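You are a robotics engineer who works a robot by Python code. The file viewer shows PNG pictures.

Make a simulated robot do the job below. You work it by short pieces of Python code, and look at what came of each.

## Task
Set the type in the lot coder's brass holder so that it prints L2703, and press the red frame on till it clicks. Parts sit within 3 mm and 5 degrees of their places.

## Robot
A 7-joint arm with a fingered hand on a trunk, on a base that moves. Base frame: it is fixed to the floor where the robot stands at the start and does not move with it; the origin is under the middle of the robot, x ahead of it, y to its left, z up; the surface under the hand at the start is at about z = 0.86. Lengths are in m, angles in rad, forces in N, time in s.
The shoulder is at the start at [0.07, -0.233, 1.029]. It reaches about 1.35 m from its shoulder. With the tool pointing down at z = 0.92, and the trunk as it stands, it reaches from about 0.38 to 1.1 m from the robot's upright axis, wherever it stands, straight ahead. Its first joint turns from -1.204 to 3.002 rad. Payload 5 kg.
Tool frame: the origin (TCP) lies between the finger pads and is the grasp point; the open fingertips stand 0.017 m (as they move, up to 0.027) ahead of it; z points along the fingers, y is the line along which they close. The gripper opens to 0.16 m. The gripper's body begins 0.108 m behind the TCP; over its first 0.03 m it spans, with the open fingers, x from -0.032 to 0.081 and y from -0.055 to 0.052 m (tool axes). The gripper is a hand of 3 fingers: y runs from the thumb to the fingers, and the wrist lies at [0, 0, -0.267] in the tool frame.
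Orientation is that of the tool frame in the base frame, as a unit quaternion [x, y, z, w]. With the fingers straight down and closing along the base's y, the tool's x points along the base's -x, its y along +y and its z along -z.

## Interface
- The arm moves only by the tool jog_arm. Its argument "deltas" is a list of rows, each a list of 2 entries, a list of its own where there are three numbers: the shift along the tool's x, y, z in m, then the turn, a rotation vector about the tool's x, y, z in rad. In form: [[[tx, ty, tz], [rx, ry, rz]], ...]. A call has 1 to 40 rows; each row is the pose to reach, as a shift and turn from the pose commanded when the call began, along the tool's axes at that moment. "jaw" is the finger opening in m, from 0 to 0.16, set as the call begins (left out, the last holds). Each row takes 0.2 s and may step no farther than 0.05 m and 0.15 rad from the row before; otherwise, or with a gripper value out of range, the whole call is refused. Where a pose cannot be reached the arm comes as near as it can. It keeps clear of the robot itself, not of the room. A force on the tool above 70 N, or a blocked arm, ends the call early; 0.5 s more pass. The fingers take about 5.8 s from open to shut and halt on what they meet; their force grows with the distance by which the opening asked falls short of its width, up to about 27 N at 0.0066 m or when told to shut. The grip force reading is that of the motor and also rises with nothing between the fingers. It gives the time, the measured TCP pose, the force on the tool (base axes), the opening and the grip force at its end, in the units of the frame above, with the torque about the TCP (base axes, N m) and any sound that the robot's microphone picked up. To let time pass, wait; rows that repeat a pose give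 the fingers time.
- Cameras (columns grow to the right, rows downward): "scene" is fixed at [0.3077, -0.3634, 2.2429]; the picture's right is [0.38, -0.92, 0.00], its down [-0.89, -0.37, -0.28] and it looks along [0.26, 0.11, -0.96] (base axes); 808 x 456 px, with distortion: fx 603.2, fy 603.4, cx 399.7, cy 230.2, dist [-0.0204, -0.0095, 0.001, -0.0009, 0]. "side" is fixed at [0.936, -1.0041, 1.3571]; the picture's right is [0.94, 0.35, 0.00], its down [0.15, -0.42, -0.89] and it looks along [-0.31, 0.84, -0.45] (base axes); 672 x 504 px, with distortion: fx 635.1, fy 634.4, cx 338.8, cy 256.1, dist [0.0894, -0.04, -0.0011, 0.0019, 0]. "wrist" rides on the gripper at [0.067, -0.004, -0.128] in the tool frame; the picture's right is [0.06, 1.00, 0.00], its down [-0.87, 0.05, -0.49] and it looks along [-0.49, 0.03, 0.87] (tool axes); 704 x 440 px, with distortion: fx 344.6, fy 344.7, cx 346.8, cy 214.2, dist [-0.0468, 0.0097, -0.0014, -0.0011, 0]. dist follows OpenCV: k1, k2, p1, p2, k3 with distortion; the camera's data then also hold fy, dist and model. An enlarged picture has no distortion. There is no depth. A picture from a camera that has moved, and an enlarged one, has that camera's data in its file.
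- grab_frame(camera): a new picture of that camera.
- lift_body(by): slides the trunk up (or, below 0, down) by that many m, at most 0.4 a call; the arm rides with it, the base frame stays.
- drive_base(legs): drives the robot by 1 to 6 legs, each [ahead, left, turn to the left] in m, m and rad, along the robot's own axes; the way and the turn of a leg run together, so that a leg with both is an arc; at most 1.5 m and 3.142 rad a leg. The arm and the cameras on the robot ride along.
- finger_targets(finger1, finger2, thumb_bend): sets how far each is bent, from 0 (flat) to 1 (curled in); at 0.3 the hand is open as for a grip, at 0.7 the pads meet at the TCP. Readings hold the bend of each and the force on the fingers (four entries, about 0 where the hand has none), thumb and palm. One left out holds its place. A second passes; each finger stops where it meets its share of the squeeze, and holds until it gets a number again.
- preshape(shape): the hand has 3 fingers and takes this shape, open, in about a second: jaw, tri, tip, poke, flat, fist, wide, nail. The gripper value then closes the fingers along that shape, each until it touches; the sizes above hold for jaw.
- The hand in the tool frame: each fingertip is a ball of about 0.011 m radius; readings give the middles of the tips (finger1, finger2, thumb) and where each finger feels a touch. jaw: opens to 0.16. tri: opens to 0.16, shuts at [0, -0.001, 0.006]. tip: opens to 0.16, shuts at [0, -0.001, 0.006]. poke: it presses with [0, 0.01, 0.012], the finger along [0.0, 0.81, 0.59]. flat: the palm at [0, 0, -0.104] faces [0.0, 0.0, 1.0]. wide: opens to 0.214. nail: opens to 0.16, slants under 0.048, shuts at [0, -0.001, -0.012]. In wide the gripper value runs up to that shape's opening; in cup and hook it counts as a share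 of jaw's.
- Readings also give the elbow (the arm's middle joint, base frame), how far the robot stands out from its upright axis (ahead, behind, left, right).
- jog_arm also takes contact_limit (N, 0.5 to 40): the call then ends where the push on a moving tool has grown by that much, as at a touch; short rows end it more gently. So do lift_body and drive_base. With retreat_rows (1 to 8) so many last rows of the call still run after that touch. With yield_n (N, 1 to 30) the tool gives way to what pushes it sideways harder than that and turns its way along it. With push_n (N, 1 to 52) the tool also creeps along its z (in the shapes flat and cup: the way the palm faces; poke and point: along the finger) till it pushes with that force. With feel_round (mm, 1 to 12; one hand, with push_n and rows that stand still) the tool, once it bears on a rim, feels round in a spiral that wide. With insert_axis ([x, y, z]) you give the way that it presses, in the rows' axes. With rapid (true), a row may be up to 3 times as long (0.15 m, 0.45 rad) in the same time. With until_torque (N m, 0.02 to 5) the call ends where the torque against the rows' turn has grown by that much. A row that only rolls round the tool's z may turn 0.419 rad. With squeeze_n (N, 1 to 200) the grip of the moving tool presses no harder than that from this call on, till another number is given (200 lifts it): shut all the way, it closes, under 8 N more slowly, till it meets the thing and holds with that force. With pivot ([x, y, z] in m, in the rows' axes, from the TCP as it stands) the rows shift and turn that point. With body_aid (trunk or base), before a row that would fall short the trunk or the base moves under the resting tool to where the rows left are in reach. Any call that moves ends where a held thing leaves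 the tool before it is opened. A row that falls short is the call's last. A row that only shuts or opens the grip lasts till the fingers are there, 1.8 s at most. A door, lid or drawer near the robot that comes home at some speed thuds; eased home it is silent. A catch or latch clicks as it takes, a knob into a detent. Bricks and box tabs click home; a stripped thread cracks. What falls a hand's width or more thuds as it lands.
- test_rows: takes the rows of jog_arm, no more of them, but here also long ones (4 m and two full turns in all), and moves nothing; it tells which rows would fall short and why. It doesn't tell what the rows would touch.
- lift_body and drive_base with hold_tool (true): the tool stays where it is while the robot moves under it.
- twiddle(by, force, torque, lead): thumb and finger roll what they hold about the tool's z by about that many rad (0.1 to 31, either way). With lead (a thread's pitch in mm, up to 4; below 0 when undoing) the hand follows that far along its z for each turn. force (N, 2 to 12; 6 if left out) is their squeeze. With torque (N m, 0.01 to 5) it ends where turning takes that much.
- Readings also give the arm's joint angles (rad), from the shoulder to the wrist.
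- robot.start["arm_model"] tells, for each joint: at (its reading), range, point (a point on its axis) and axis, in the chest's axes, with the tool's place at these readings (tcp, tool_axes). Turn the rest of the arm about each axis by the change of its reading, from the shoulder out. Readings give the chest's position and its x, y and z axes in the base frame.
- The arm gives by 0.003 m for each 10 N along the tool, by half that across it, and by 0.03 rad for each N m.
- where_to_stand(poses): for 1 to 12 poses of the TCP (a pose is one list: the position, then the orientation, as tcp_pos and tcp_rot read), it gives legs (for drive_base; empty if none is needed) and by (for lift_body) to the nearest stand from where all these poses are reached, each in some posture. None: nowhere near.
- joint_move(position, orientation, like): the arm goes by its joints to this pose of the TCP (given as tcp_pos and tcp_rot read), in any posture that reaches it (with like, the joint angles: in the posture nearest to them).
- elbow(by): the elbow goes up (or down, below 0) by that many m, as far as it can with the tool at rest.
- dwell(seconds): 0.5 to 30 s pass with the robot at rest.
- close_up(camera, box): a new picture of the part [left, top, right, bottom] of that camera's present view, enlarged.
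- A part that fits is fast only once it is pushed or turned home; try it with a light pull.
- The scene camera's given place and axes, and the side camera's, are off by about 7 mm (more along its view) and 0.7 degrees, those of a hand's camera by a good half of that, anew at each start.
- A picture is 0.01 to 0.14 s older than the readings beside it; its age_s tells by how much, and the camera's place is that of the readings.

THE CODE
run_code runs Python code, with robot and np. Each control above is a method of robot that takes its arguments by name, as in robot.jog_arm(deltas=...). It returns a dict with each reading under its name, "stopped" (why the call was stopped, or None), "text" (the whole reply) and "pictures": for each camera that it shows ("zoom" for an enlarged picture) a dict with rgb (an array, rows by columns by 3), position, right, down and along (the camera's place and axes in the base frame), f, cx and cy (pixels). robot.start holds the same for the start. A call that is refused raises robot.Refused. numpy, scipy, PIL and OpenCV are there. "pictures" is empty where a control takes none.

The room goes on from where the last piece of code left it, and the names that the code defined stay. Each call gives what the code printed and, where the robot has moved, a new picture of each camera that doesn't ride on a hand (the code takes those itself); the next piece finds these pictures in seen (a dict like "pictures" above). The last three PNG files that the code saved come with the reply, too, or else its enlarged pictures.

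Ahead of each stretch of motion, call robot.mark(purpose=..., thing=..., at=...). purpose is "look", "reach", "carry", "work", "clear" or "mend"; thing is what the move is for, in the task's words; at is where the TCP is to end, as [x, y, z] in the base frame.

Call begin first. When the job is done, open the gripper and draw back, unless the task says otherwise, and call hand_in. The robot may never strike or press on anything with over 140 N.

Request:
begin()

```text
The code runs in /workdir/runs/start0.
clock: 0.0
tcp_pos: [0.6395, -0.2393, 1.1413]
tcp_rot: [0.0, 1.0, 0.001, 0.0]
wrist_force: [-0.5, -0.1, 0.8]
ft_torque: [-0.03, 0.0, -0.05]
opening: 0.16
grasp_force: 0.0
shape: jaw
bend: [0.3, 0.3, 0.3]
finger forces: [0.0, 0.0, 0.1, 0.0, 0.0, 0.0]
fingertips: [[0.0145, 0.0894, 0.0071], [-0.0151, 0.0895, 0.0074], [-0.0007, -0.0919, 0.0048]]
joint angles: [2.731, 0.565, -2.248, 1.827, -1.461, 0.895, 0.972]
elbow: [0.2867, -0.5078, 1.469]
trunk travel left (down, up): [-0.419, 0.521]
robot x, y, heading: [0.0006, -0.0027, -0.004]
stands out: [0.705, 0.28, 0.28, 0.612]
chest position: [0.0031, -0.0039, 1.0276]
chest axes: [[1.0, 0.0, -0.0033], [0.0, 1.0, 0.0037], [0.0033, -0.0037, 1.0]]
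at 0 s; pictures: scene, side
```

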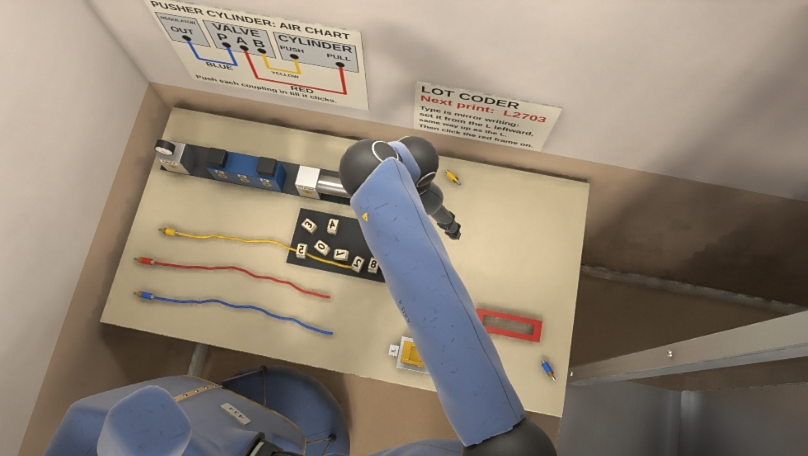

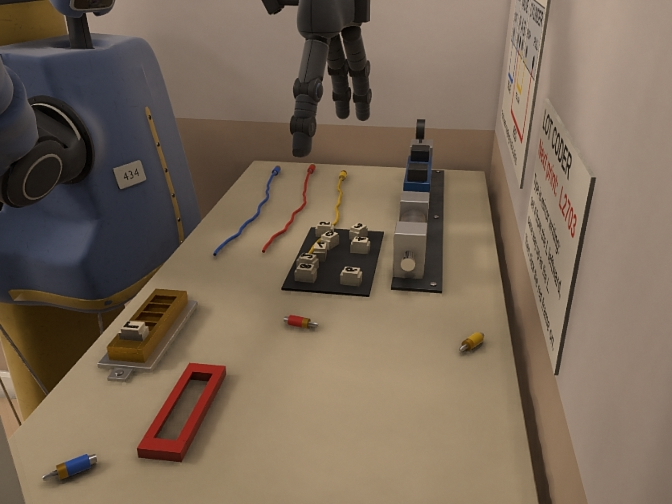

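```python
from PIL import Image
import cv2, json
print(robot.start.keys())
print(robot.start['arm_model'])
for k,v in robot.start['pictures'].items(): print(k,{a:b for a,b in v.items() if a!='rgb'})
def save(p,name): Image.fromarray(p['rgb'] if isinstance(p,dict) else p).save(name)
def cu(cam,box,name=None):
    r=robot.close_up(camera=cam,box=box); p=r['pictures']['zoom']
    if name: save(p,name)
    return p
a=cu('scene',[275,195,395,295],'a.png'); print({k:v for k,v in a.items() if k!='rgb'}, a['rgb'].shape)
b=cu('side',[270,205,400,305],'b.png')
c=cu('scene',[400,70,580,170],'c.png')
```

```text
dict_keys(['stopped', 'text', 'clock', 'tcp_pos', 'tcp_rot', 'wrist_force', 'ft_torque', 'opening', 'grasp_force', 'shape', 'bend', 'finger forces', 'fingertips', 'joint angles', 'elbow', 'trunk travel left (down, up)', 'robot x, y, heading', 'stands out', 'chest position', 'chest axes', 'pictures', 'arm_model'])
{'at': [2.73161, 0.56461, -2.24833, 1.82771, -1.46084, 0.89623, 0.97232], 'range': [[-1.15192, 2.96706], [-0.40143, 2.56563], [-2.56563, 2.56563], [0.03491, 2.51327], [-1.46608, 1.46608], [-2.00713, 2.00713], [-3.00197, 3.00197]], 'point': [[0.0666, -0.1415, 0.0013], [0.0666, -0.2294, 0.0016], [0.1229, -0.3191, 0.1327], [0.2822, -0.5035, 0.4434], [0.5693, -0.189, 0.4436], [0.6305, -0.2308, 0.3853], [0.6308, -0.2311, 0.3303]], 'axis': [[0.0, -1.0, 0.0037], [0.9184, -0.0015, -0.3956], [0.3342, -0.5322, 0.7779], [-0.5828, 0.5319, 0.6143], [0.5114, -0.3474, 0.786], [0.5637, 0.826, -0.0018], [0.0057, -0.0061, -1.0]], 'slides': [False, False, False, False, False, False, False], 'tcp': [0.632, -0.2324, 0.1186], 'tool_axes': [[-1.0, 0.0004, -0.0057], [0.0005, 1.0, -0.0061], [0.0057, -0.0061, -1.0]]}
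scene {'position': array([ 0.3077, -0.3634,  2.2429]), 'right': array([ 0.3849, -0.923 ,  0.    ]), 'down': array([-0.8857, -0.3694, -0.2814]), 'along': array([ 0.2597,  0.1083, -0.9596]), 'f': 603.2, 'cx': 399.7, 'cy': 230.2, 'fy': 603.4, 'dist': array([-0.0204, -0.0095,  0.001 , -0.0009,  0.    ]), 'model': 'radial', 'age_s': 0.132}
wrist {'position': array([ 0.5723, -0.2457,  1.2688]), 'right': array([-0.0619,  0.9981,  0.001 ]), 'down': array([0.8694, 0.0534, 0.4913]), 'along': array([ 0.4902,  0.0313, -0.8711]), 'f': 344.6, 'cx': 346.8, 'cy': 214.2, 'fy': 344.7, 'dist': array([-0.0468,  0.0097, -0.0014, -0.0011,  0.    ]), 'model': 'radial', 'age_s': 0.125}
side {'position': array([ 0.936 , -1.0041,  1.3571]), 'right': array([0.9379, 0.3468, 0.    ]), 'down': array([ 0.1548, -0.4185, -0.8949]), 'along': array([-0.3104,  0.8394, -0.4462]), 'f': 635.1, 'cx': 338.8, 'cy': 256.1, 'fy': 634.4, 'dist': array([ 0.0894, -0.04  , -0.0011,  0.0019,  0.    ]), 'model': 'radial', 'age_s': 0.116}
{'position': array([ 0.3077, -0.3634,  2.2429]), 'right': array([ 0.3849, -0.923 ,  0.    ]), 'down': array([-0.8857, -0.3694, -0.2814]), 'along': array([ 0.2597,  0.1083, -0.9596]), 'f': 2746.2, 'cx': 698.6, 'cy': 160.3, 'age_s': 0.132} (455, 808, 3)
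at 0 s; pictures: a.png, b.png, c.png
```

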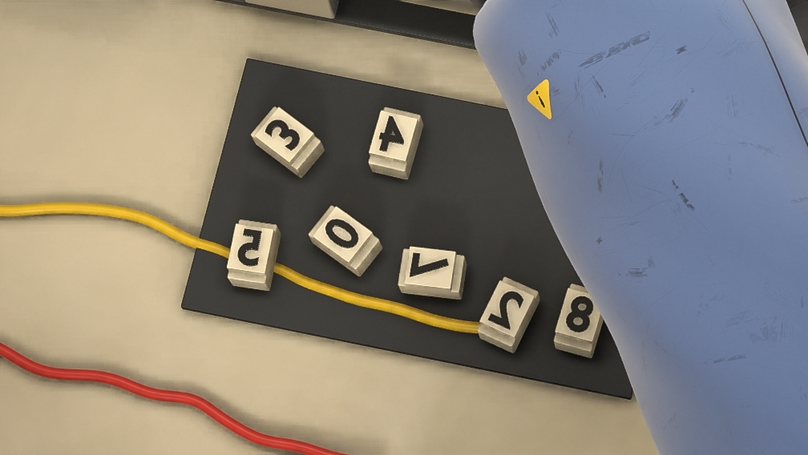

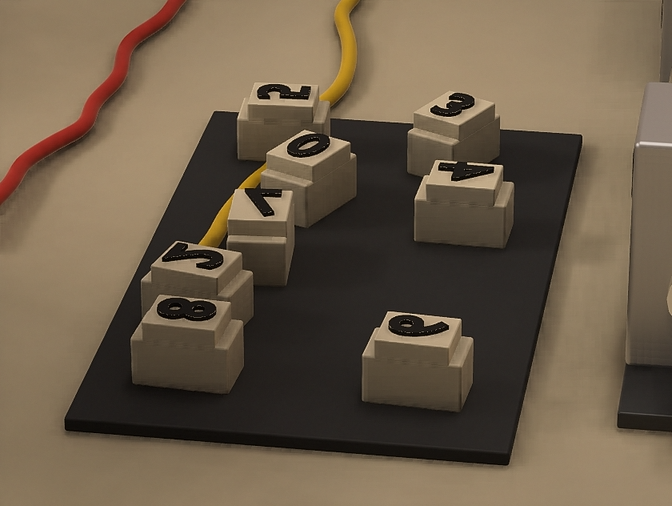

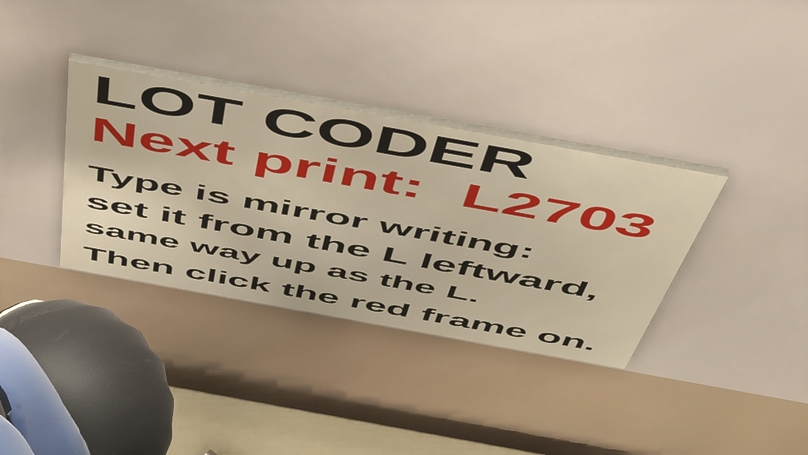

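```python
a=cu('side',[90,280,210,390],'a.png')
b=cu('side',[120,350,250,470],'b.png')
w0=robot.grab_frame(camera='wrist')['pictures']['wrist']; save(w0,'c.png')
```

```text
at 0 s; pictures: a.png, b.png, c.png
```

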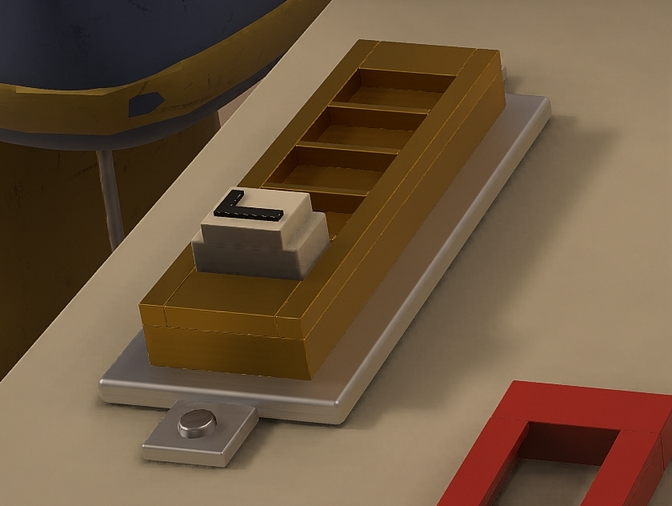

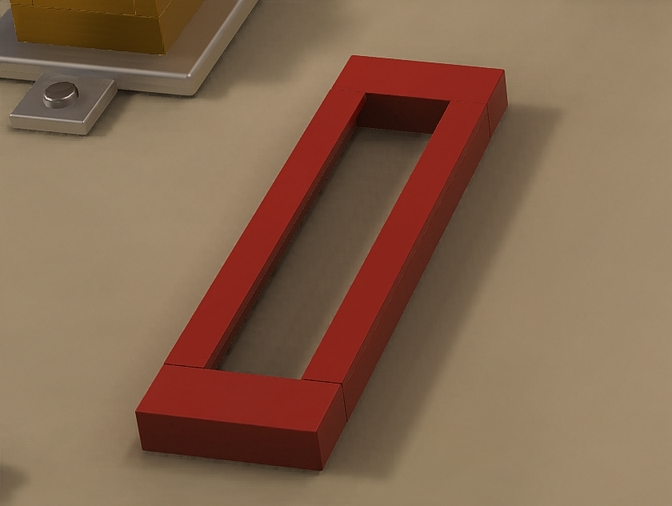

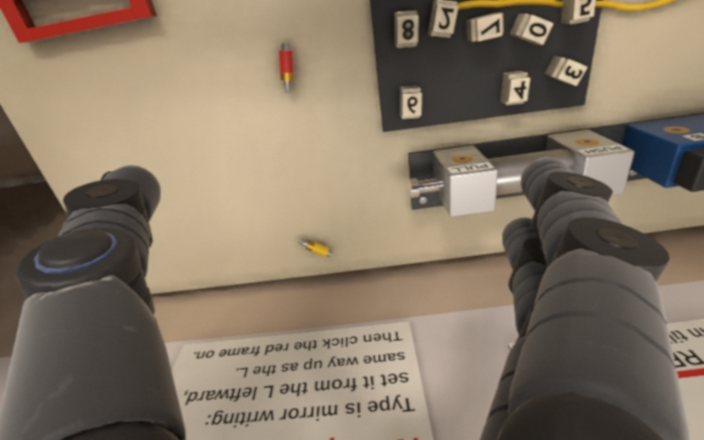

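```python
from scipy.spatial.transform import Rotation as Rot
np.set_printoptions(precision=4,suppress=True)
def ray(p,u,v):
    if 'dist' in p and p['dist'] is not None:
        K=np.array([[p['f'],0,p['cx']],[0,p.get('fy',p['f']),p['cy']],[0,0,1]])
        x,y=cv2.undistortPoints(np.array([[[u,v]]],float),K,np.array(p['dist']))[0,0]
    else:
        x=(u-p['cx'])/p['f']; y=(v-p['cy'])/p['f']
    d=x*np.array(p['right'])+y*np.array(p['down'])+np.array(p['along'])
    return np.array(p['position']),d/np.linalg.norm(d)
def onz(p,u,v,z):
    o,d=ray(p,u,v); return o+d*(z-o[2])/d[2]
def tri(*obs):
    A=np.zeros((3,3));b=np.zeros(3);R=[ray(*o) for o in obs]
    for o,d in R:
        M=np.eye(3)-np.outer(d,d);A+=M;b+=M@o
    x=np.linalg.solve(A,b)
    return x,[round(float(np.linalg.norm(np.cross(x-o,d))),4) for o,d in R]
def proj(p,X):
    X=np.atleast_2d(X)-np.array(p['position'])
    c=np.stack([X@p['right'],X@p['down'],X@p['along']],1)
    x=c[:,0]/c[:,2];y=c[:,1]/c[:,2]
    if 'dist' in p and p['dist'] is not None:
        k1,k2,p1,p2,k3=p['dist'];r2=x*x+y*y;s=1+k1*r2+k2*r2*r2+k3*r2**3
        x,y=x*s+2*p1*x*y+p2*(r2+2*x*x),y*s+p1*(r2+2*y*y)+2*p2*x*y
    return np.stack([p['cx']+p['f']*x,p['cy']+p.get('fy',p['f'])*y],1)
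sideH=a; sideF=b
sc1=cu('scene',[280,205,414,281],'a.png')
sd1=cu('side',[275,212,387,296],'b.png')
wr1=cu('wrist',[370,0,610,150],'c.png')
for p in (sc1,sd1,wr1): print(p['f'],p['rgb'].shape)
```

```text
3612.8 (455, 808, 3)
3812.8 (506, 672, 3)
963.5 (442, 704, 3)
at 0 s; pictures: a.png, b.png, c.png
```

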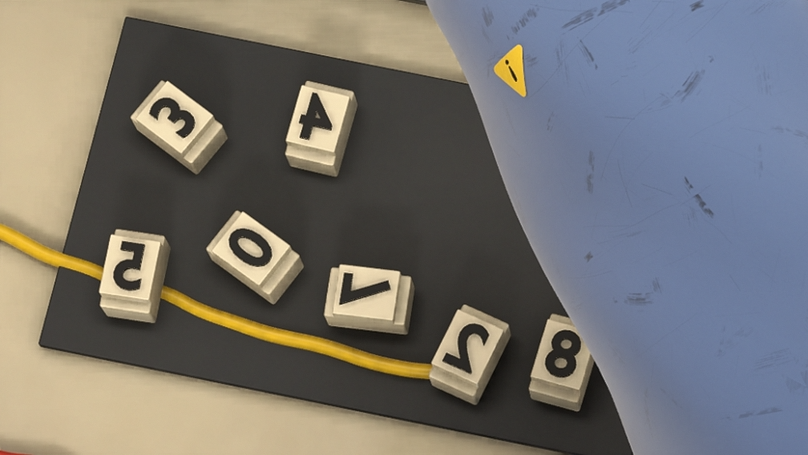

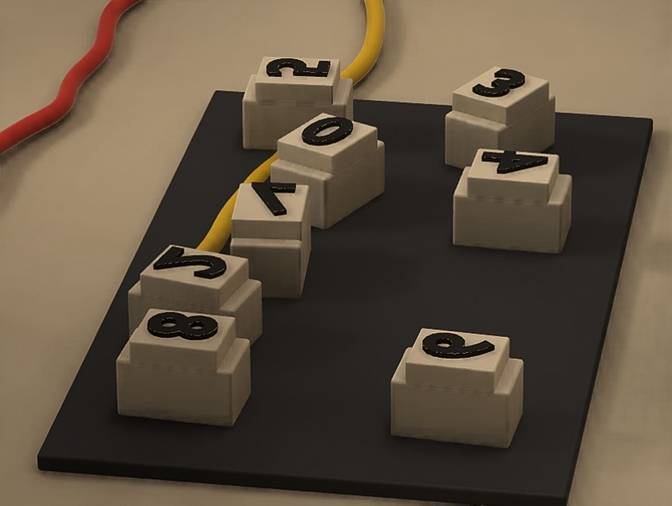

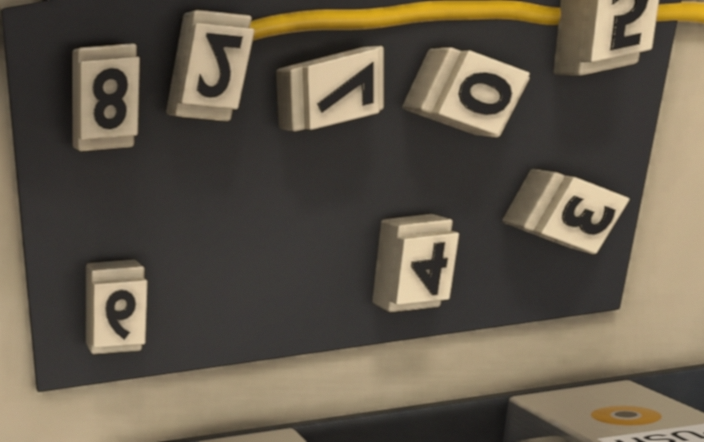

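```python
S={'4':[(302,86),(350,96),(335,152),(286,142)],'7':[(338,265),(401,271),(394,319),(332,313)],'0':[(245,213),(291,246),(262,286),(215,252)],'3':[(167,82),(213,117),(181,155),(135,120)],'2':[(458,309),(502,328),(472,378),(431,361)],'5':[(113,234),(162,241),(149,300),(100,293)]}
D={'4':[(560,152),(555,183),(469,179),(477,149)],'7':[(309,184),(303,222),(232,219),(239,182)],'0':[(377,126),(335,156),(278,142),(320,113)],'3':[(549,81),(508,108),(453,94),(499,67)],'2':[(248,259),(219,290),(139,274),(171,245)],'5':[(340,58),(333,87),(256,83),(264,57)]}
for k in S:
    P=[]
    for s,d in zip(S[k],D[k]):
        x,e=tri((sc1,*s),(sd1,*d));P.append(x);print(k,x,e)
    P=np.array(P);print(' c',P.mean(0),[round(np.linalg.norm(P[i]-P[(i+1)%4]),4) for i in range(4)])
print(tri((sc1,126,17),(sd1,652,118)),tri((sc1,39,343),(sd1,216,91)))
print(tri((sc1,126,17),(wr1,619,309)),tri((sd1,652,118),(wr1,619,309)))
def ortho(p,xr,yr,z,res=0.00025):
    xs=np.arange(xr[1],xr[0],-res);ys=np.arange(yr[1],yr[0],-res)
    Y,X=np.meshgrid(ys,xs);uv=proj(p,np.stack([X.ravel(),Y.ravel(),np.full(X.size,z)],1)).astype(np.float32)
    return cv2.remap(p['rgb'],uv[:,0].reshape(X.shape),uv[:,1].reshape(X.shape),cv2.INTER_CUBIC)
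o=ortho(sc1,(0.52,0.68),(-0.2,0.0),0.885)
save(np.ascontiguousarray(o[:,::-1]),'a.png')
sc2=cu('scene',[375,310,509,386],'b.png')
sc3=cu('scene',[445,288,579,364],'c.png')
```

```text
4 [ 0.6358 -0.0495  0.8947] [0.0017, 0.0017]
4 [ 0.6399 -0.0681  0.8936] [0.0021, 0.0021]
4 [ 0.6162 -0.0723  0.8932] [0.0014, 0.0014]
4 [ 0.6123 -0.0532  0.8938] [0.0012, 0.0012]
 c [ 0.6261 -0.0608  0.8938] [np.float64(0.0191), np.float64(0.024), np.float64(0.0195), np.float64(0.0238)]
7 [ 0.5751 -0.0922  0.8937] [0.0013, 0.0013]
7 [ 0.5823 -0.1156  0.8935] [0.0014, 0.0014]
7 [ 0.5636 -0.1211  0.8939] [0.001, 0.001]
7 [ 0.5564 -0.0982  0.8941] [0.0009, 0.0009]
 c [ 0.5694 -0.1068  0.8938] [np.float64(0.0244), np.float64(0.0196), np.float64(0.0239), np.float64(0.0196)]
0 [ 0.5801 -0.0506  0.8948] [0.0015, 0.0015]
0 [ 0.5752 -0.0723  0.8937] [0.0015, 0.0015]
0 [ 0.5562 -0.0687  0.8937] [0.0013, 0.0013]
0 [ 0.5611 -0.0466  0.8945] [0.001, 0.001]
 c [ 0.5682 -0.0595  0.8942] [np.float64(0.0222), np.float64(0.0193), np.float64(0.0226), np.float64(0.0194)]
3 [ 0.6167 -0.0001  0.894 ] [0.0013, 0.0013]
3 [ 0.611  -0.0225  0.8935] [0.0016, 0.0016]
3 [ 0.5921 -0.0174  0.8931] [0.0014, 0.0014]
3 [0.5985 0.0053 0.8934] [0.0019, 0.0019]
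 c [ 0.6046 -0.0087  0.8935] [np.float64(0.0231), np.float64(0.0196), np.float64(0.0236), np.float64(0.019)]
2 [ 0.5768 -0.142   0.8935] [0.0011, 0.0011]
2 [ 0.5763 -0.1607  0.8928] [0.0008, 0.0008]
2 [ 0.5529 -0.1586  0.8929] [0.0002, 0.0002]
2 [ 0.5538 -0.1409  0.8934] [0.0008, 0.0008]
 c [ 0.5649 -0.1506  0.8931] [np.float64(0.0187), np.float64(0.0234), np.float64(0.0177), np.float64(0.023)]
5 [ 0.5524 -0.0073  0.8949] [0.001, 0.001]
5 [ 0.5573 -0.0257  0.8937] [0.0009, 0.0009]
5 [ 0.5343 -0.0309  0.8936] [0.0011, 0.0011]
5 [ 0.5295 -0.0124  0.8939] [0.0011, 0.0011]
 c [ 0.5434 -0.0191  0.894 ] [np.float64(0.0191), np.float64(0.0236), np.float64(0.0191), np.float64(0.0235)]
(array([0.6401, 0.0326, 0.8716]), [0.0012, 0.0012]) (array([0.5056, 0.0066, 0.8711]), [0.0007, 0.0007])
(array([0.6366, 0.0305, 0.8754]), [0.0014, 0.0014]) (array([0.6382, 0.036 , 0.8692]), [0.0023, 0.0023])
at 0 s; pictures: a.png, b.png, c.png
```

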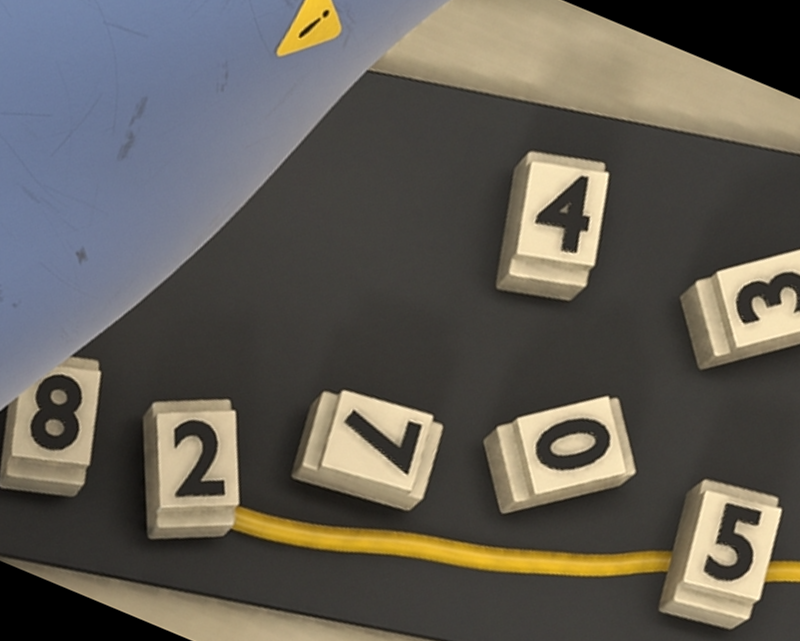

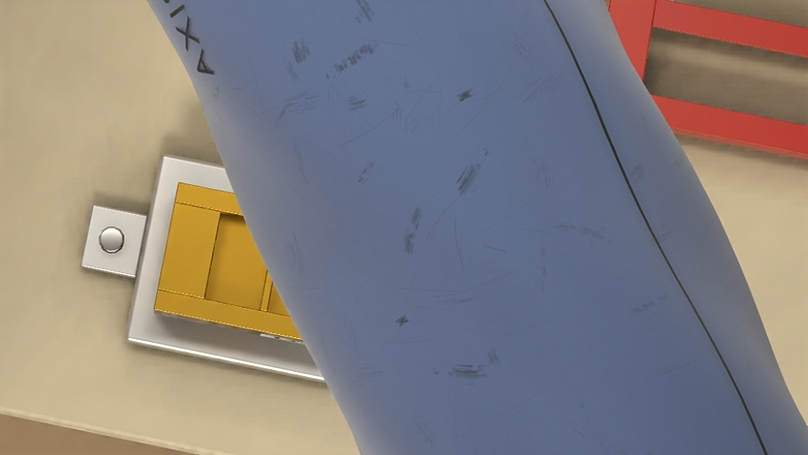

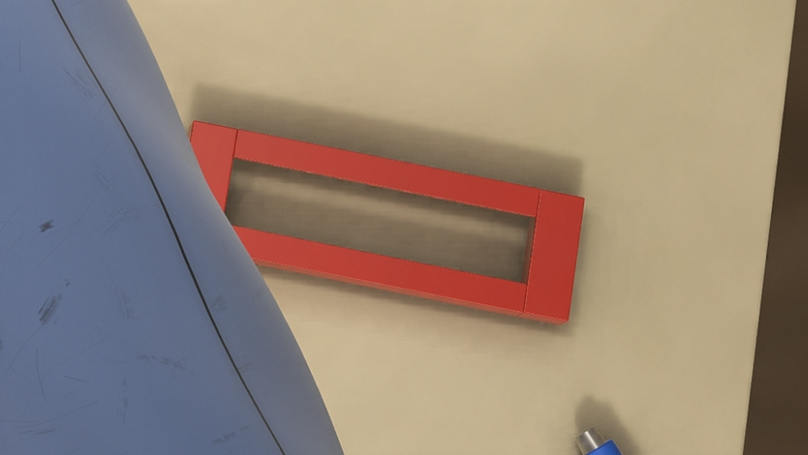

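```python
f1=cu('side',[270,60,400,160],'a.png')
sdH1=cu('side',[95,305,207,389],'b.png')
sdH2=cu('side',[115,280,195,340],'c.png')
print(sdH1['f'],sdH2['f'])
```

```text
3835.0 5364.9
at 0 s; pictures: a.png, b.png, c.png
```

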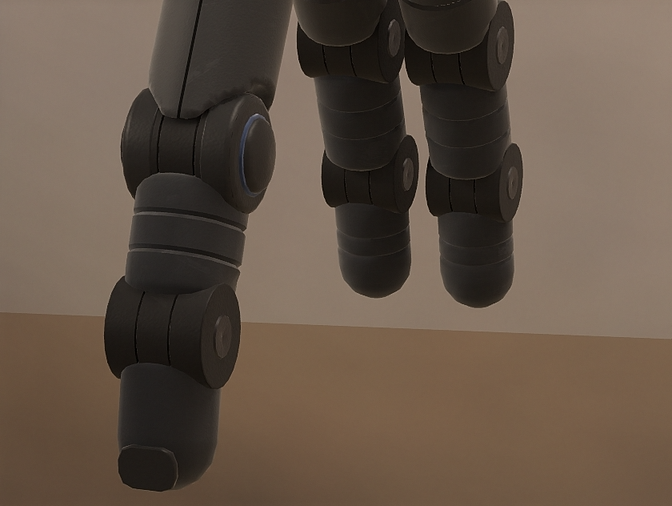

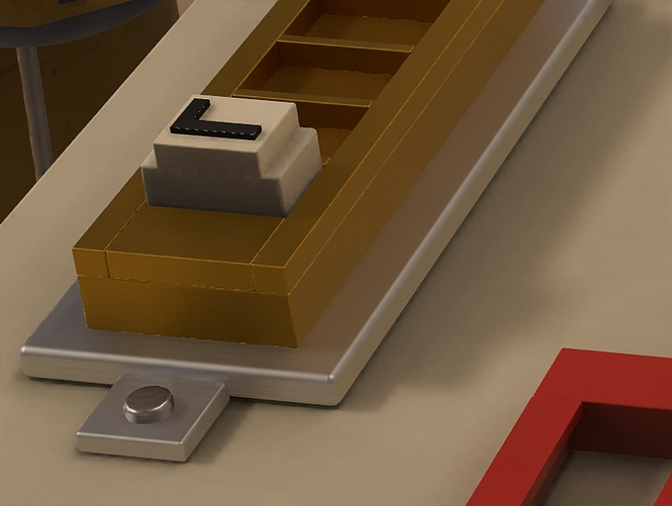

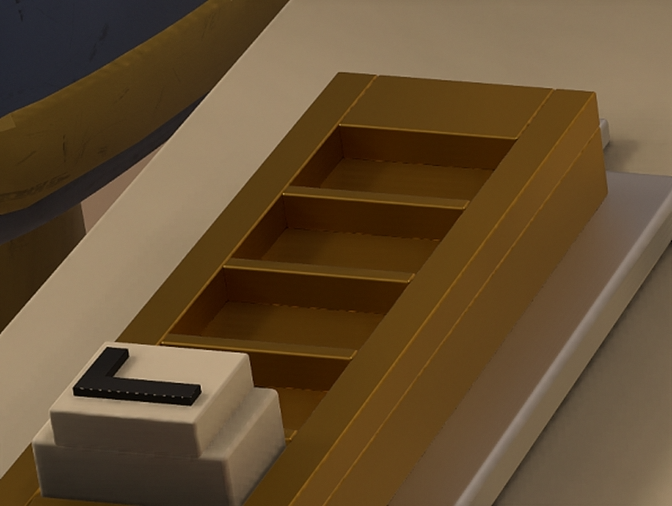

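```python
for n,s,d in [('far +x',(179,182),(597,92)),('far -x',(155,310),(337,72)),('pk +x',(220,213),(517,138)),('pk -x',(205,298),(338,124))]:
    print(n,tri((sc2,*s),(sdH2,*d)))
zt=tri((sc2,220,213),(sdH2,517,138))[0][2]
print('pockets')
for uv in [(338,124),(517,138),(289,185),(469,202),(283,192),(464,209),(229,258),(415,273),(223,266),(411,281),(161,341),(355,350),(351,358)]:
    print(uv,onz(sdH2,*uv,zt))
print('holder near')
for uv in [(73,248),(286,266),(106,251),(253,263),(148,205),(285,216)]:
    print(uv,onz(sdH1,*uv,zt))
def vert(p,uv0,uv1,z0):
    X=onz(p,*uv0,z0);o,d=ray(p,*uv1);t=((X-o)[:2]@d[:2])/(d[:2]@d[:2]);return (o+t*d)[2]-z0
print('pocket depth',vert(sdH2,(338,124),(343,156),zt),'wall',vert(sdH1,(286,266),(289,294),zt),'holder h',vert(sdH1,(286,266),(294,346),zt),'L shoulder',vert(sdH1,(285,216),(280,178),zt))
print('piece 6: base h',vert(sd1,(507,388),(507,447),0.887),'top h',vert(sd1,(496,364),(496,388),0.8935))
for uv in [(391,379),(507,388),(524,360)]: print(onz(sd1,*uv,0.8875))
for uv in [(405,358),(496,364),(509,336),(422,328)]: print(onz(sd1,*uv,0.8935))
print('frame')
for s,d in [((194,121),(505,69)),((585,198),(318,431)),((569,319),(135,412)),((535,216),(302,379)),((526,283),(205,368)),((235,159),(450,100))]:
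    print(tri((sc3,*s),(sideF,*d)))
print('frame h',vert(sideF,(318,431),(322,470),0.88))
tips=np.array(robot.start['fingertips']);R0=Rot.from_quat(robot.start['tcp_rot']);T=R0.apply(tips)+robot.start['tcp_pos']
print(proj(f1,T),proj(w0,T))
```

```text
far +x (array([ 0.4431, -0.3181,  0.8937]), [0.001, 0.001])
far -x (array([ 0.3966, -0.3279,  0.8938]), [0.0008, 0.0008])
pk +x (array([ 0.4386, -0.3364,  0.8934]), [0.0011, 0.0011])
pk -x (array([ 0.4076, -0.3432,  0.8938]), [0.0007, 0.0007])
pockets
(338, 124) [ 0.4076 -0.3421  0.8934]
(517, 138) [ 0.4393 -0.3355  0.8934]
(289, 185) [ 0.412  -0.3625  0.8934]
(469, 202) [ 0.4437 -0.3567  0.8934]
(283, 192) [ 0.4124 -0.3648  0.8934]
(464, 209) [ 0.4443 -0.359   0.8934]
(229, 258) [ 0.4168 -0.3859  0.8934]
(415, 273) [ 0.4483 -0.3793  0.8934]
(223, 266) [ 0.4174 -0.3884  0.8934]
(411, 281) [ 0.4491 -0.3817  0.8934]
(161, 341) [ 0.422  -0.4113  0.8934]
(355, 350) [ 0.4528 -0.4027  0.8934]
(351, 358) [ 0.4536 -0.405   0.8934]
holder near
(73, 248) [ 0.4275 -0.4737  0.8934]
(286, 266) [ 0.4737 -0.4637  0.8934]
(106, 251) [ 0.4348 -0.4722  0.8934]
(253, 263) [ 0.4666 -0.4652  0.8934]
(148, 205) [ 0.4322 -0.4548  0.8934]
(285, 216) [ 0.4623 -0.4481  0.8934]
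pocket depth -0.006395412656847843 wall -0.007023365429107309 holder h -0.020179205083259877 L shoulder 0.009622721860711558
piece 6: base h -0.017523868562029143 top h -0.0070588194580930574
[ 0.6343 -0.1821  0.8875]
[ 0.6642 -0.1763  0.8875]
[ 0.6635 -0.1601  0.8875]
[ 0.6376 -0.1805  0.8935]
[ 0.6609 -0.1755  0.8935]
[ 0.659  -0.1595  0.8935]
[ 0.636  -0.1631  0.8935]
frame
(array([ 0.5756, -0.442 ,  0.8778]), [0.0017, 0.0017])
(array([ 0.6053, -0.5887,  0.8771]), [0.0019, 0.0019])
(array([ 0.5595, -0.5982,  0.8771]), [0.0011, 0.0011])
(array([ 0.5914, -0.5737,  0.8767]), [0.0015, 0.0015])
(array([ 0.5662, -0.5789,  0.8768]), [0.0014, 0.0014])
(array([ 0.5681, -0.4613,  0.8781]), [0.0019, 0.0019])
frame h -0.012611847578402502
[[371.8282 261.1668]
 [472.0147 271.1748]
 [165.7868 437.0862]] [[560.3887 178.9826]
 [537.7485 236.1873]
 [138.2051 189.3137]]
at 0 s; pictures: none, as the robot has not moved
```

```python
def Ryaw(psi):
    a=np.radians(psi);y=np.array([np.cos(a),np.sin(a),0]);z=np.array([0,0,-1.]);return Rot.from_matrix(np.stack([np.cross(y,z),y,z],1))
def yawof(q):
    y=Rot.from_quat(q).apply([0,1,0]);return np.degrees(np.arctan2(y[1],y[0]))%360
cmd={'p':np.array(robot.start['tcp_pos']),'R':Rot.from_quat(robot.start['tcp_rot']),'psi':90.}
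def rows_for(poses):
    Ri=cmd['R'].inv()
    return [[Ri.apply(np.array(p)-cmd['p']).tolist(),(Ri*R).as_rotvec().tolist()] for p,R in poses]
seq=[((0.569,-0.107,0.97),197),((0.569,-0.107,0.893),197),((0.569,-0.107,0.95),197),((0.435,-0.394,0.95),101),((0.435,-0.394,0.91),101),((0.435,-0.394,0.96),101),((0.565,-0.15,0.95),178),((0.565,-0.15,0.893),178),((0.44,-0.417,0.95),191),((0.44,-0.417,0.91),191),((0.568,-0.06,0.95),257),((0.568,-0.06,0.893),257),((0.43,-0.37,0.95),191),((0.43,-0.37,0.91),191),((0.605,-0.009,0.95),76),((0.605,-0.009,0.893),76),((0.425,-0.35,0.95),191),((0.425,-0.35,0.91),191),((0.567,-0.52,0.885),191)]
print(robot.test_rows(deltas=rows_for([(p,Ryaw(a)) for p,a in seq]))['text'])
print({k:v for k,v in w0.items() if k!='rgb'})
w0a=cu('wrist',[480,130,640,230+30],'a.png');w0b=cu('wrist',[50,140,210,240],'b.png')
w0c=cu('wrist',[0,0,176,110],'c.png')
print(robot.grab_frame(camera='wrist')['text'])
```

```text
would fall short: row 4, 6, 9, 10, 18, 19 (row 4: joint 1, 5 at its end (1 is at the shoulder); short by 0.007 m and 0.035 rad; another posture of the arm reaches the last pose; with body_aid the robot looks for a place from which the rows are in reach)
fingertips at the last pose, as now bent (base frame): [[0.48, -0.553, 0.879], [0.474, -0.523, 0.879], [0.656, -0.503, 0.881]]
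{'position': array([ 0.5723, -0.2457,  1.2688]), 'right': array([-0.0619,  0.9981,  0.001 ]), 'down': array([0.8694, 0.0534, 0.4913]), 'along': array([ 0.4902,  0.0313, -0.8711]), 'f': 344.6, 'cx': 346.8, 'cy': 214.2, 'fy': 344.7, 'dist': array([-0.0468,  0.0097, -0.0014, -0.0011,  0.    ]), 'model': 'radial', 'age_s': 0.125}
taken
at 0 s; pictures: scene, side, a.png, b.png, c.png
```

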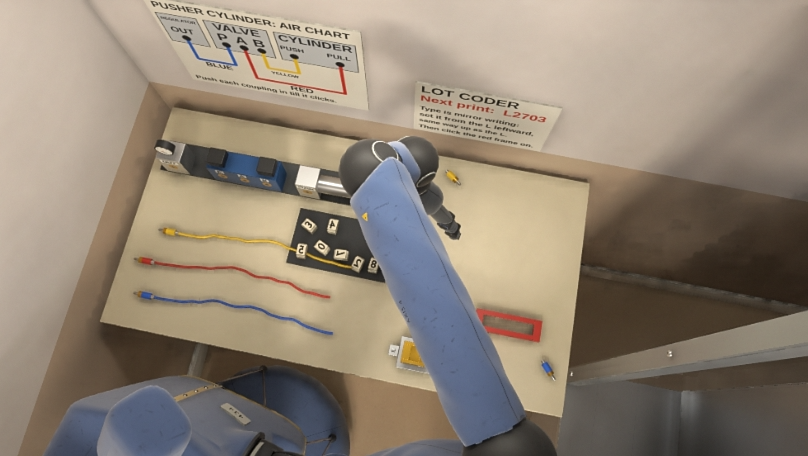

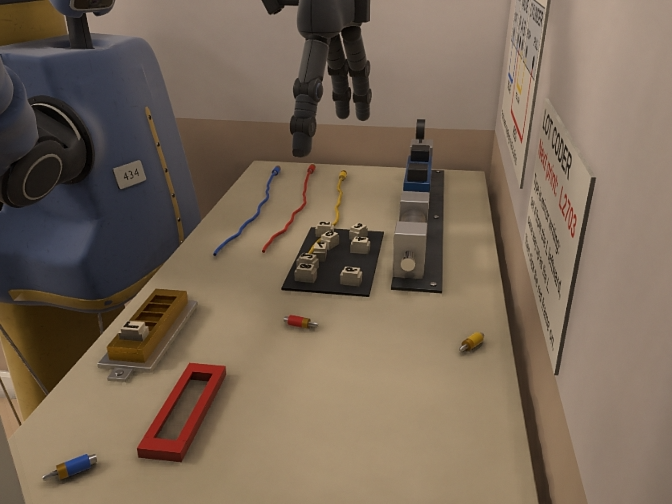

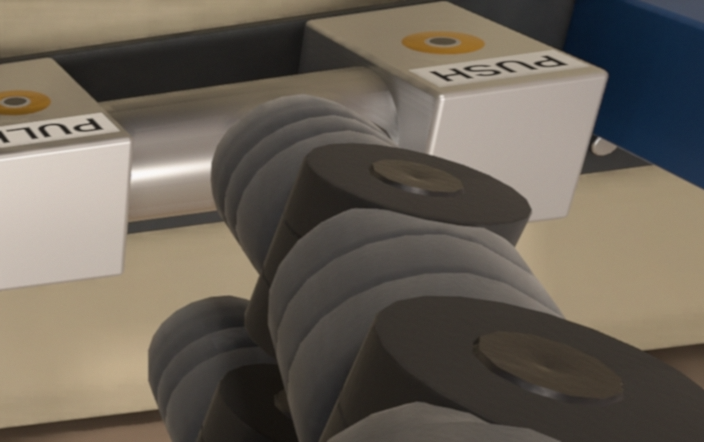

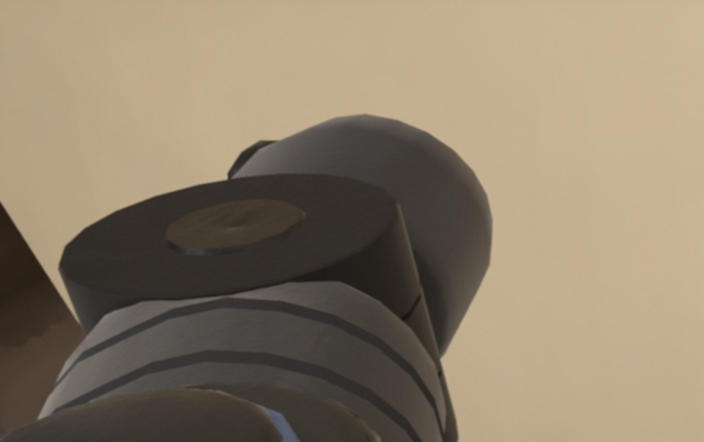

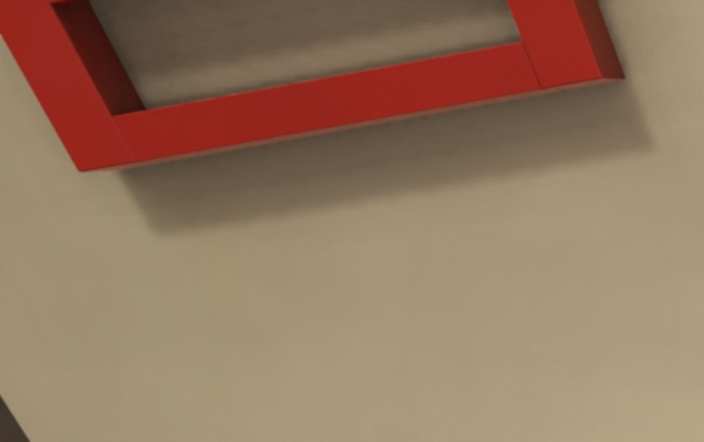

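```python
from scipy.optimize import least_squares, minimize
AM=robot.start['arm_model'];at=np.array(AM['at']);rng=np.array(AM['range']);PT=np.array(AM['point']);AX=np.array(AM['axis']);AX/=np.linalg.norm(AX,axis=1)[:,None]
def rod(a,t):
    K=np.array([[0,-a[2],a[1]],[a[2],0,-a[0]],[-a[1],a[0],0]]);return np.eye(3)+np.sin(t)*K+(1-np.cos(t))*K@K
TA=Rot.from_matrix(np.array(AM['tool_axes']).T).as_matrix()
def fk(q):
    R=np.eye(3);t=np.zeros(3);pts=[]
    for i in range(7):
        pts.append(R@PT[i]+t)
        Ri=rod(AX[i],q[i]-at[i]);t=t+R@(PT[i]-Ri@PT[i]);R=R@Ri
    return R@np.array(AM['tcp'])+t,R@TA,pts
chest0=np.array(robot.start['chest position'])
def best(p,psi,ch,q0=at):
    Rt=Ryaw(psi).as_matrix()
    def eq(x):
        a,R,_=fk(x[:7]);return np.r_[a+ch-p,0.3*cv2.Rodrigues(Rt.T@R)[0].ravel()]
    q=q0.copy();q[6]=at[6]-np.radians(psi-90)
    r=minimize(lambda x:-x[7]+0.002*np.sum((x[:6]-q[:6])**2),np.r_[q,0],constraints=[{'type':'eq','fun':eq},{'type':'ineq','fun':lambda x:np.r_[x[:7]-rng[:,0]-x[7],rng[:,1]-x[:7]-x[7]]}],method='SLSQP')
    return r.x
key=[((0.569,-0.107,0.97),197),((0.435,-0.394,0.96),101),((0.425,-0.35,0.91),191),((0.605,-0.009,0.893),76),((0.567,-0.52,0.885),191)]
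for dx in (0,-0.1,-0.2):
  for dz in (-0.15,0,0.1,0.2,0.3,0.4):
    print(dx,dz,[round(best(np.array(p),a,chest0+[dx,0,dz])[7],2) for p,a in key])
print(robot.where_to_stand(poses=[list(p)+Ryaw(a).as_quat().tolist() for p,a in key])['text'])
```

```text
0 -0.15 [np.float64(0.23), np.float64(-0.17), np.float64(-0.06), np.float64(0.38), np.float64(-0.09)]
0 0 [np.float64(0.33), np.float64(-0.02), np.float64(-0.02), np.float64(0.42), np.float64(-0.02)]
0 0.1 [np.float64(0.27), np.float64(0.0), np.float64(-0.07), np.float64(0.39), np.float64(0.04)]
0 0.2 [np.float64(0.24), np.float64(-0.02), np.float64(-0.08), np.float64(0.4), np.float64(0.13)]
0 0.3 [np.float64(0.26), np.float64(0.01), np.float64(-0.01), np.float64(0.44), np.float64(0.24)]
0 0.4 [np.float64(0.32), np.float64(0.09), np.float64(0.1), np.float64(0.43), np.float64(0.36)]
-0.1 -0.15 [np.float64(0.28), np.float64(-0.03), np.float64(0.05), np.float64(0.37), np.float64(-0.03)]
-0.1 0 [np.float64(0.36), np.float64(0.08), np.float64(0.16), np.float64(0.42), np.float64(0.06)]
-0.1 0.1 [np.float64(0.38), np.float64(0.12), np.float64(0.15), np.float64(0.43), np.float64(0.13)]
-0.1 0.2 [np.float64(0.4), np.float64(0.17), np.float64(0.15), np.float64(0.43), np.float64(0.2)]
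-0.1 0.3 [np.float64(0.4), np.float64(0.22), np.float64(0.2), np.float64(0.43), np.float64(0.29)]
-0.1 0.4 [np.float64(0.41), np.float64(0.28), np.float64(0.29), np.float64(0.44), np.float64(0.39)]
-0.2 -0.15 [np.float64(0.22), np.float64(0.03), np.float64(0.11), np.float64(0.3), np.float64(0.0)]
-0.2 0 [np.float64(0.32), np.float64(0.12), np.float64(0.18), np.float64(0.37), np.float64(0.11)]
-0.2 0.1 [np.float64(0.35), np.float64(0.17), np.float64(0.22), np.float64(0.39), np.float64(0.18)]
-0.2 0.2 [np.float64(0.37), np.float64(0.21), np.float64(0.27), np.float64(0.4), np.float64(0.25)]
-0.2 0.3 [np.float64(0.39), np.float64(0.27), np.float64(0.32), np.float64(0.42), np.float64(0.32)]
-0.2 0.4 [np.float64(0.41), np.float64(0.34), np.float64(0.38), np.float64(0.43), np.float64(0.4)]
legs: []
by: -0.1
at 0 s; pictures: scene, side
```

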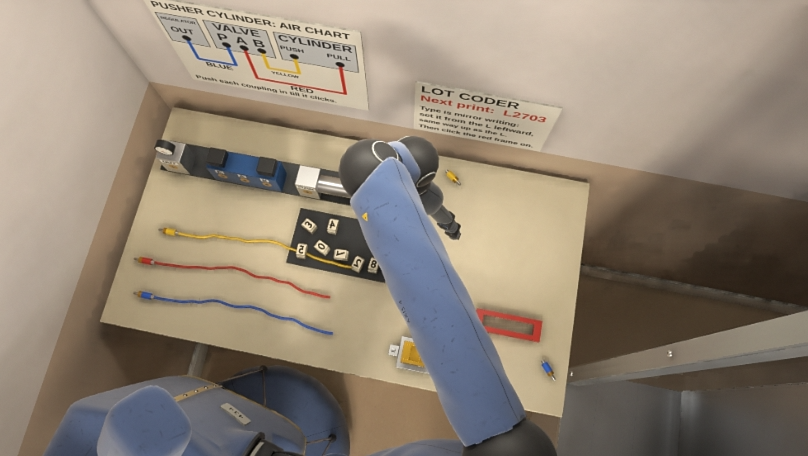

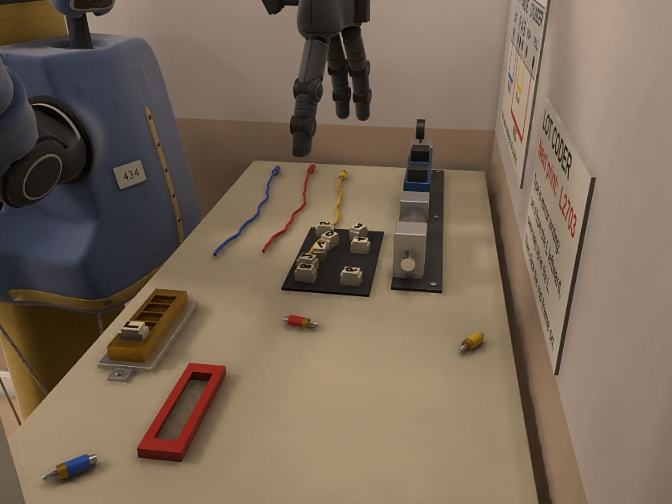

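```python
def best2(p,psi,dx,dy,th,dz):
    Rz=Rot.from_euler('z',-th,degrees=True);pl=Rz.apply(np.array(p)-[dx,dy,0])
    x=best(pl,psi-th,chest0+[0,0,dz]);el=Rz.inv().apply(fk(x[:7])[2][3]+chest0+[0,0,dz])+[dx,dy,0]
    return x,el
key=[((0.6395,-0.2393,1.1413),90),((0.569,-0.107,0.97),197),((0.435,-0.394,0.96),101),((0.44,-0.417,0.96),191),((0.425,-0.35,0.91),191),((0.568,-0.06,0.893),257),((0.605,-0.009,0.893),76),((0.567,-0.52,0.885),191),((0.567,-0.52,0.96),191)]
for opt in [(0,0,-15,0),(0,0,-25,0),(0,0,-35,0),(-0.15,0,0,0),(-0.1,0,-15,0),(-0.1,-0.1,0,0),(0,0,0,0.4)]:
    rs=[best2(p,a,*opt) for p,a in key]
    print(opt,[float(round(r[0][7],2)) for r in rs]);print('   ',rs[2][0][:7],rs[2][1],rs[5][0][:7],rs[-1][1])
cu('scene',[500,200,808,456],'a.png');cu('scene',[20,300,420,456],'b.png');
```

```text
(0, 0, -15, 0) [0.28, 0.47, 0.2, 0.22, 0.11, 0.45, 0.5, 0.2, 0.16]
    [ 2.6725  0.8276 -2.2377  2.315  -1.2678  0.6528  0.8894] [ 0.0999 -0.6743  1.3792] [ 2.337   0.2119 -1.9503  2.0674 -1.0202  0.5647 -1.3057] [ 0.1554 -0.6628  1.374 ]
(0, 0, -25, 0) [0.33, 0.5, 0.28, 0.31, 0.2, 0.46, 0.36, 0.29, 0.26]
    [ 2.5527  0.6548 -2.1327  2.2296 -1.1824  0.6505  0.8564] [ 0.0793 -0.6424  1.4066] [ 2.3195  0.0542 -1.8803  1.9733 -1.0105  0.5861 -1.3799] [ 0.1449 -0.6269  1.3971]
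(0, 0, -35, 0) [0.35, 0.39, 0.37, 0.4, 0.29, 0.32, 0.21, 0.35, 0.33]
    [ 2.4965  0.4751 -2.0764  2.1405 -1.0933  0.6639  0.8146] [ 0.0579 -0.6014  1.4312] [ 2.2292 -0.0838 -1.7236  1.8686 -1.1485  0.5631 -1.5005] [ 0.1358 -0.5879  1.4091]
(-0.15, 0, 0, 0) [0.1, 0.34, 0.1, 0.08, 0.17, 0.39, 0.39, 0.09, 0.04]
    [ 2.737   0.9067 -2.4634  2.1182 -1.3639  0.6     0.7743] [ 0.0892 -0.6598  1.3551] [ 2.3283  0.364  -2.1783  1.865  -1.0787  0.5892 -1.4842] [ 0.1495 -0.6442  1.3377]
(-0.1, 0, -15, 0) [0.23, 0.46, 0.27, 0.25, 0.32, 0.49, 0.43, 0.22, 0.18]
    [ 2.5881  0.6821 -2.2955  2.1073 -1.1959  0.6412  0.8095] [ 0.071  -0.6298  1.4041] [ 2.3326  0.1185 -2.0764  1.8361 -0.9769  0.6316 -1.4616] [ 0.1415 -0.6203  1.3752]
(-0.1, -0.1, 0, 0) [0.2, 0.42, 0.22, 0.19, 0.16, 0.46, 0.45, 0.14, 0.1]
    [ 2.728   0.8269 -2.345   2.2824 -1.2455  0.6486  1.0745] [ 0.1535 -0.727   1.387 ] [ 2.3403  0.2369 -2.1082  1.9049 -1.0086  0.6028 -1.278 ] [ 0.1882 -0.7355  1.3568]
(0, 0, 0, 0.4) [0.33, 0.32, 0.09, 0.12, 0.1, 0.42, 0.43, 0.36, 0.27]
    [ 1.8016  1.269  -2.182   2.4248 -1.2537 -0.2394  0.9034] [ 0.2657 -0.7603  1.4557] [ 1.6777  0.4078 -2.1482  2.0948 -1.0486 -0.1666 -1.3025] [ 0.2546 -0.7627  1.4777]
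at 0 s; pictures: a.png, b.png
```

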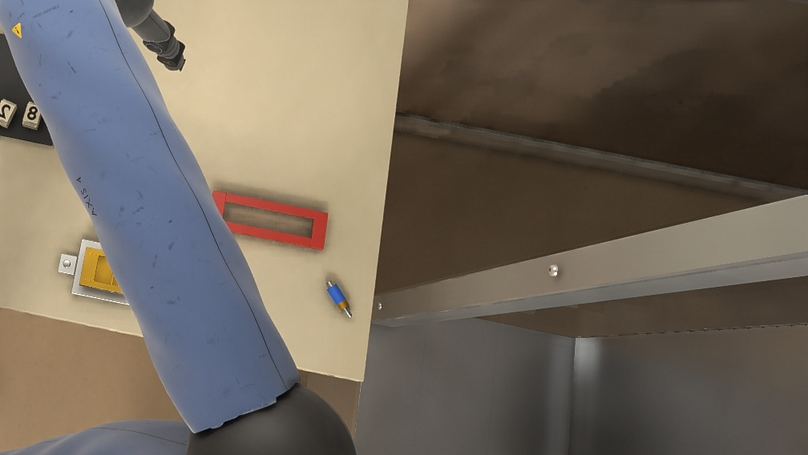

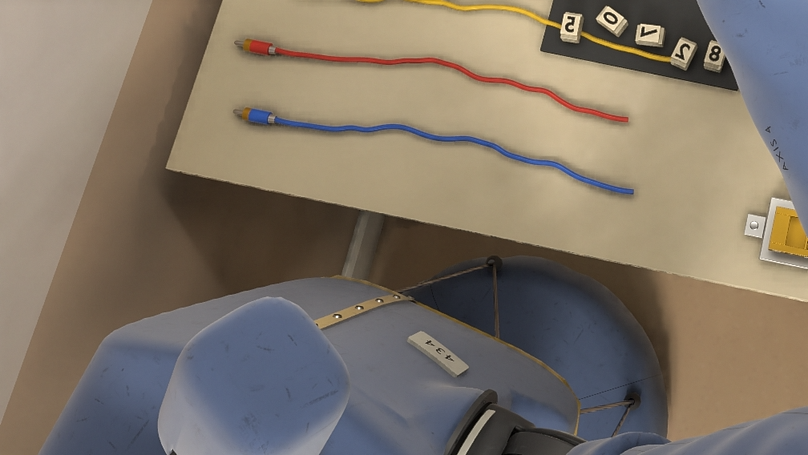

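```python
S0=robot.start['pictures']['scene'];D0=robot.start['pictures']['side']
e0=onz(S0,101,322,0.865);e1=onz(S0,561,415,0.865);print(e0,e1,onz(S0,589,183,0.865))
u=(e0-e1)[:2];u/=np.linalg.norm(u);n=np.array([u[1],-u[0]]);print('edge dist',n@e0[:2],np.degrees(np.arctan2(n[1],n[0])))
print('tag',tri((S0,235,413),(D0,131,175)))
print('strip',tri((S0,172,401),(D0,148,108)),tri((S0,221,386),(D0,182,243)))
for z in (0.6,0.7,0.8): 
    c=onz(S0,187,377,z);print(z,c,np.hypot(*c[:2]))
for z in (0.1,0.5,0.8): print(onz(S0,600,372,z))
```

```text
[0.2157 0.339  0.865 ] [ 0.4275 -0.6967  0.865 ] [ 0.9698 -0.5887  0.865 ]
edge dist 0.27924276124778413 11.561163667601882
tag (array([ 0.166 , -0.0567,  0.9527]), [0.0005, 0.0005])
strip (array([0.1513, 0.0401, 1.0563]), [0.0008, 0.0008]) (array([0.1878, 0.0456, 0.7685]), [0.0007, 0.0007])
0.6 [0.1602 0.1871 0.6   ] 0.24628367147654057
0.7 [0.1692 0.1536 0.7   ] 0.22847262873241417
0.8 [0.1781 0.1201 0.8   ] 0.21482632863140422
[ 0.6821 -0.962   0.1   ]
[ 0.6123 -0.8503  0.5   ]
[ 0.5598 -0.7665  0.8   ]
at 0 s; pictures: none, as the robot has not moved
```

```python
robot.mark(purpose='reach',thing='type 7 (turn the base so that type, holder and frame are in reach)',at=[0.6395,-0.2393,1.1413])
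r=robot.drive_base(legs=[[0,0,-0.39]],hold_tool=True);print(r['text']);last=r
cmd={'p':np.array(r['tcp_pos']),'R':Rot.from_quat(r['tcp_rot']),'psi':yawof(r['tcp_rot'])}
print(robot.test_rows(deltas=rows_for([(p,Ryaw(a)) for p,a in seq]))['text'])
w1=robot.grab_frame(camera='wrist')['pictures']['wrist'];save(w1,'a.png')
print(cmd['R'].inv().apply(w1['position']-cmd['p']),cmd['R'].inv().apply([w1['right'],w1['down'],w1['along']]))
```

```text
clock: 3.7
tcp_pos: [0.6381, -0.2429, 1.1404]
tcp_rot: [0.002, 1.0, 0.0, -0.001]
wrist_force: [0.0, 0.6, -0.7]
ft_torque: [0.01, -0.03, -0.01]
opening: 0.1601
grasp_force: 0.0
shape: jaw
bend: [0.3, 0.3, 0.3]
finger forces: [0.1, 0.0, 0.0, 0.0, 0.1, 0.0]
fingertips: [[0.0154, 0.0905, 0.0056], [-0.0154, 0.0909, 0.0061], [-0.0007, -0.0919, 0.0048]]
joint angles: [2.59, 0.204, -2.08, 1.618, -1.314, 0.972, 0.887]
elbow: [0.229, -0.4333, 1.4942]
trunk travel left (down, up): [-0.419, 0.521]
robot x, y, heading: [-0.0001, 0.0021, -0.389]
stands out: [0.744, 0.28, 0.28, 0.407]
chest position: [0.0029, -0.0043, 1.0269]
chest axes: [[0.9244, -0.3813, -0.0038], [0.3814, 0.9244, 0.0022], [0.0027, -0.0034, 1.0]]
every row is in reach
fingertips at the last pose, as now bent (base frame): [[0.482, -0.55, 0.881], [0.476, -0.521, 0.881], [0.657, -0.501, 0.882]]
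[ 0.0664 -0.0053 -0.1281] [[ 0.062   0.9981  0.0012]
 [-0.8683  0.0545 -0.4929]
 [-0.492   0.0296  0.87  ]]
at 4 s; pictures: scene, side, a.png
```

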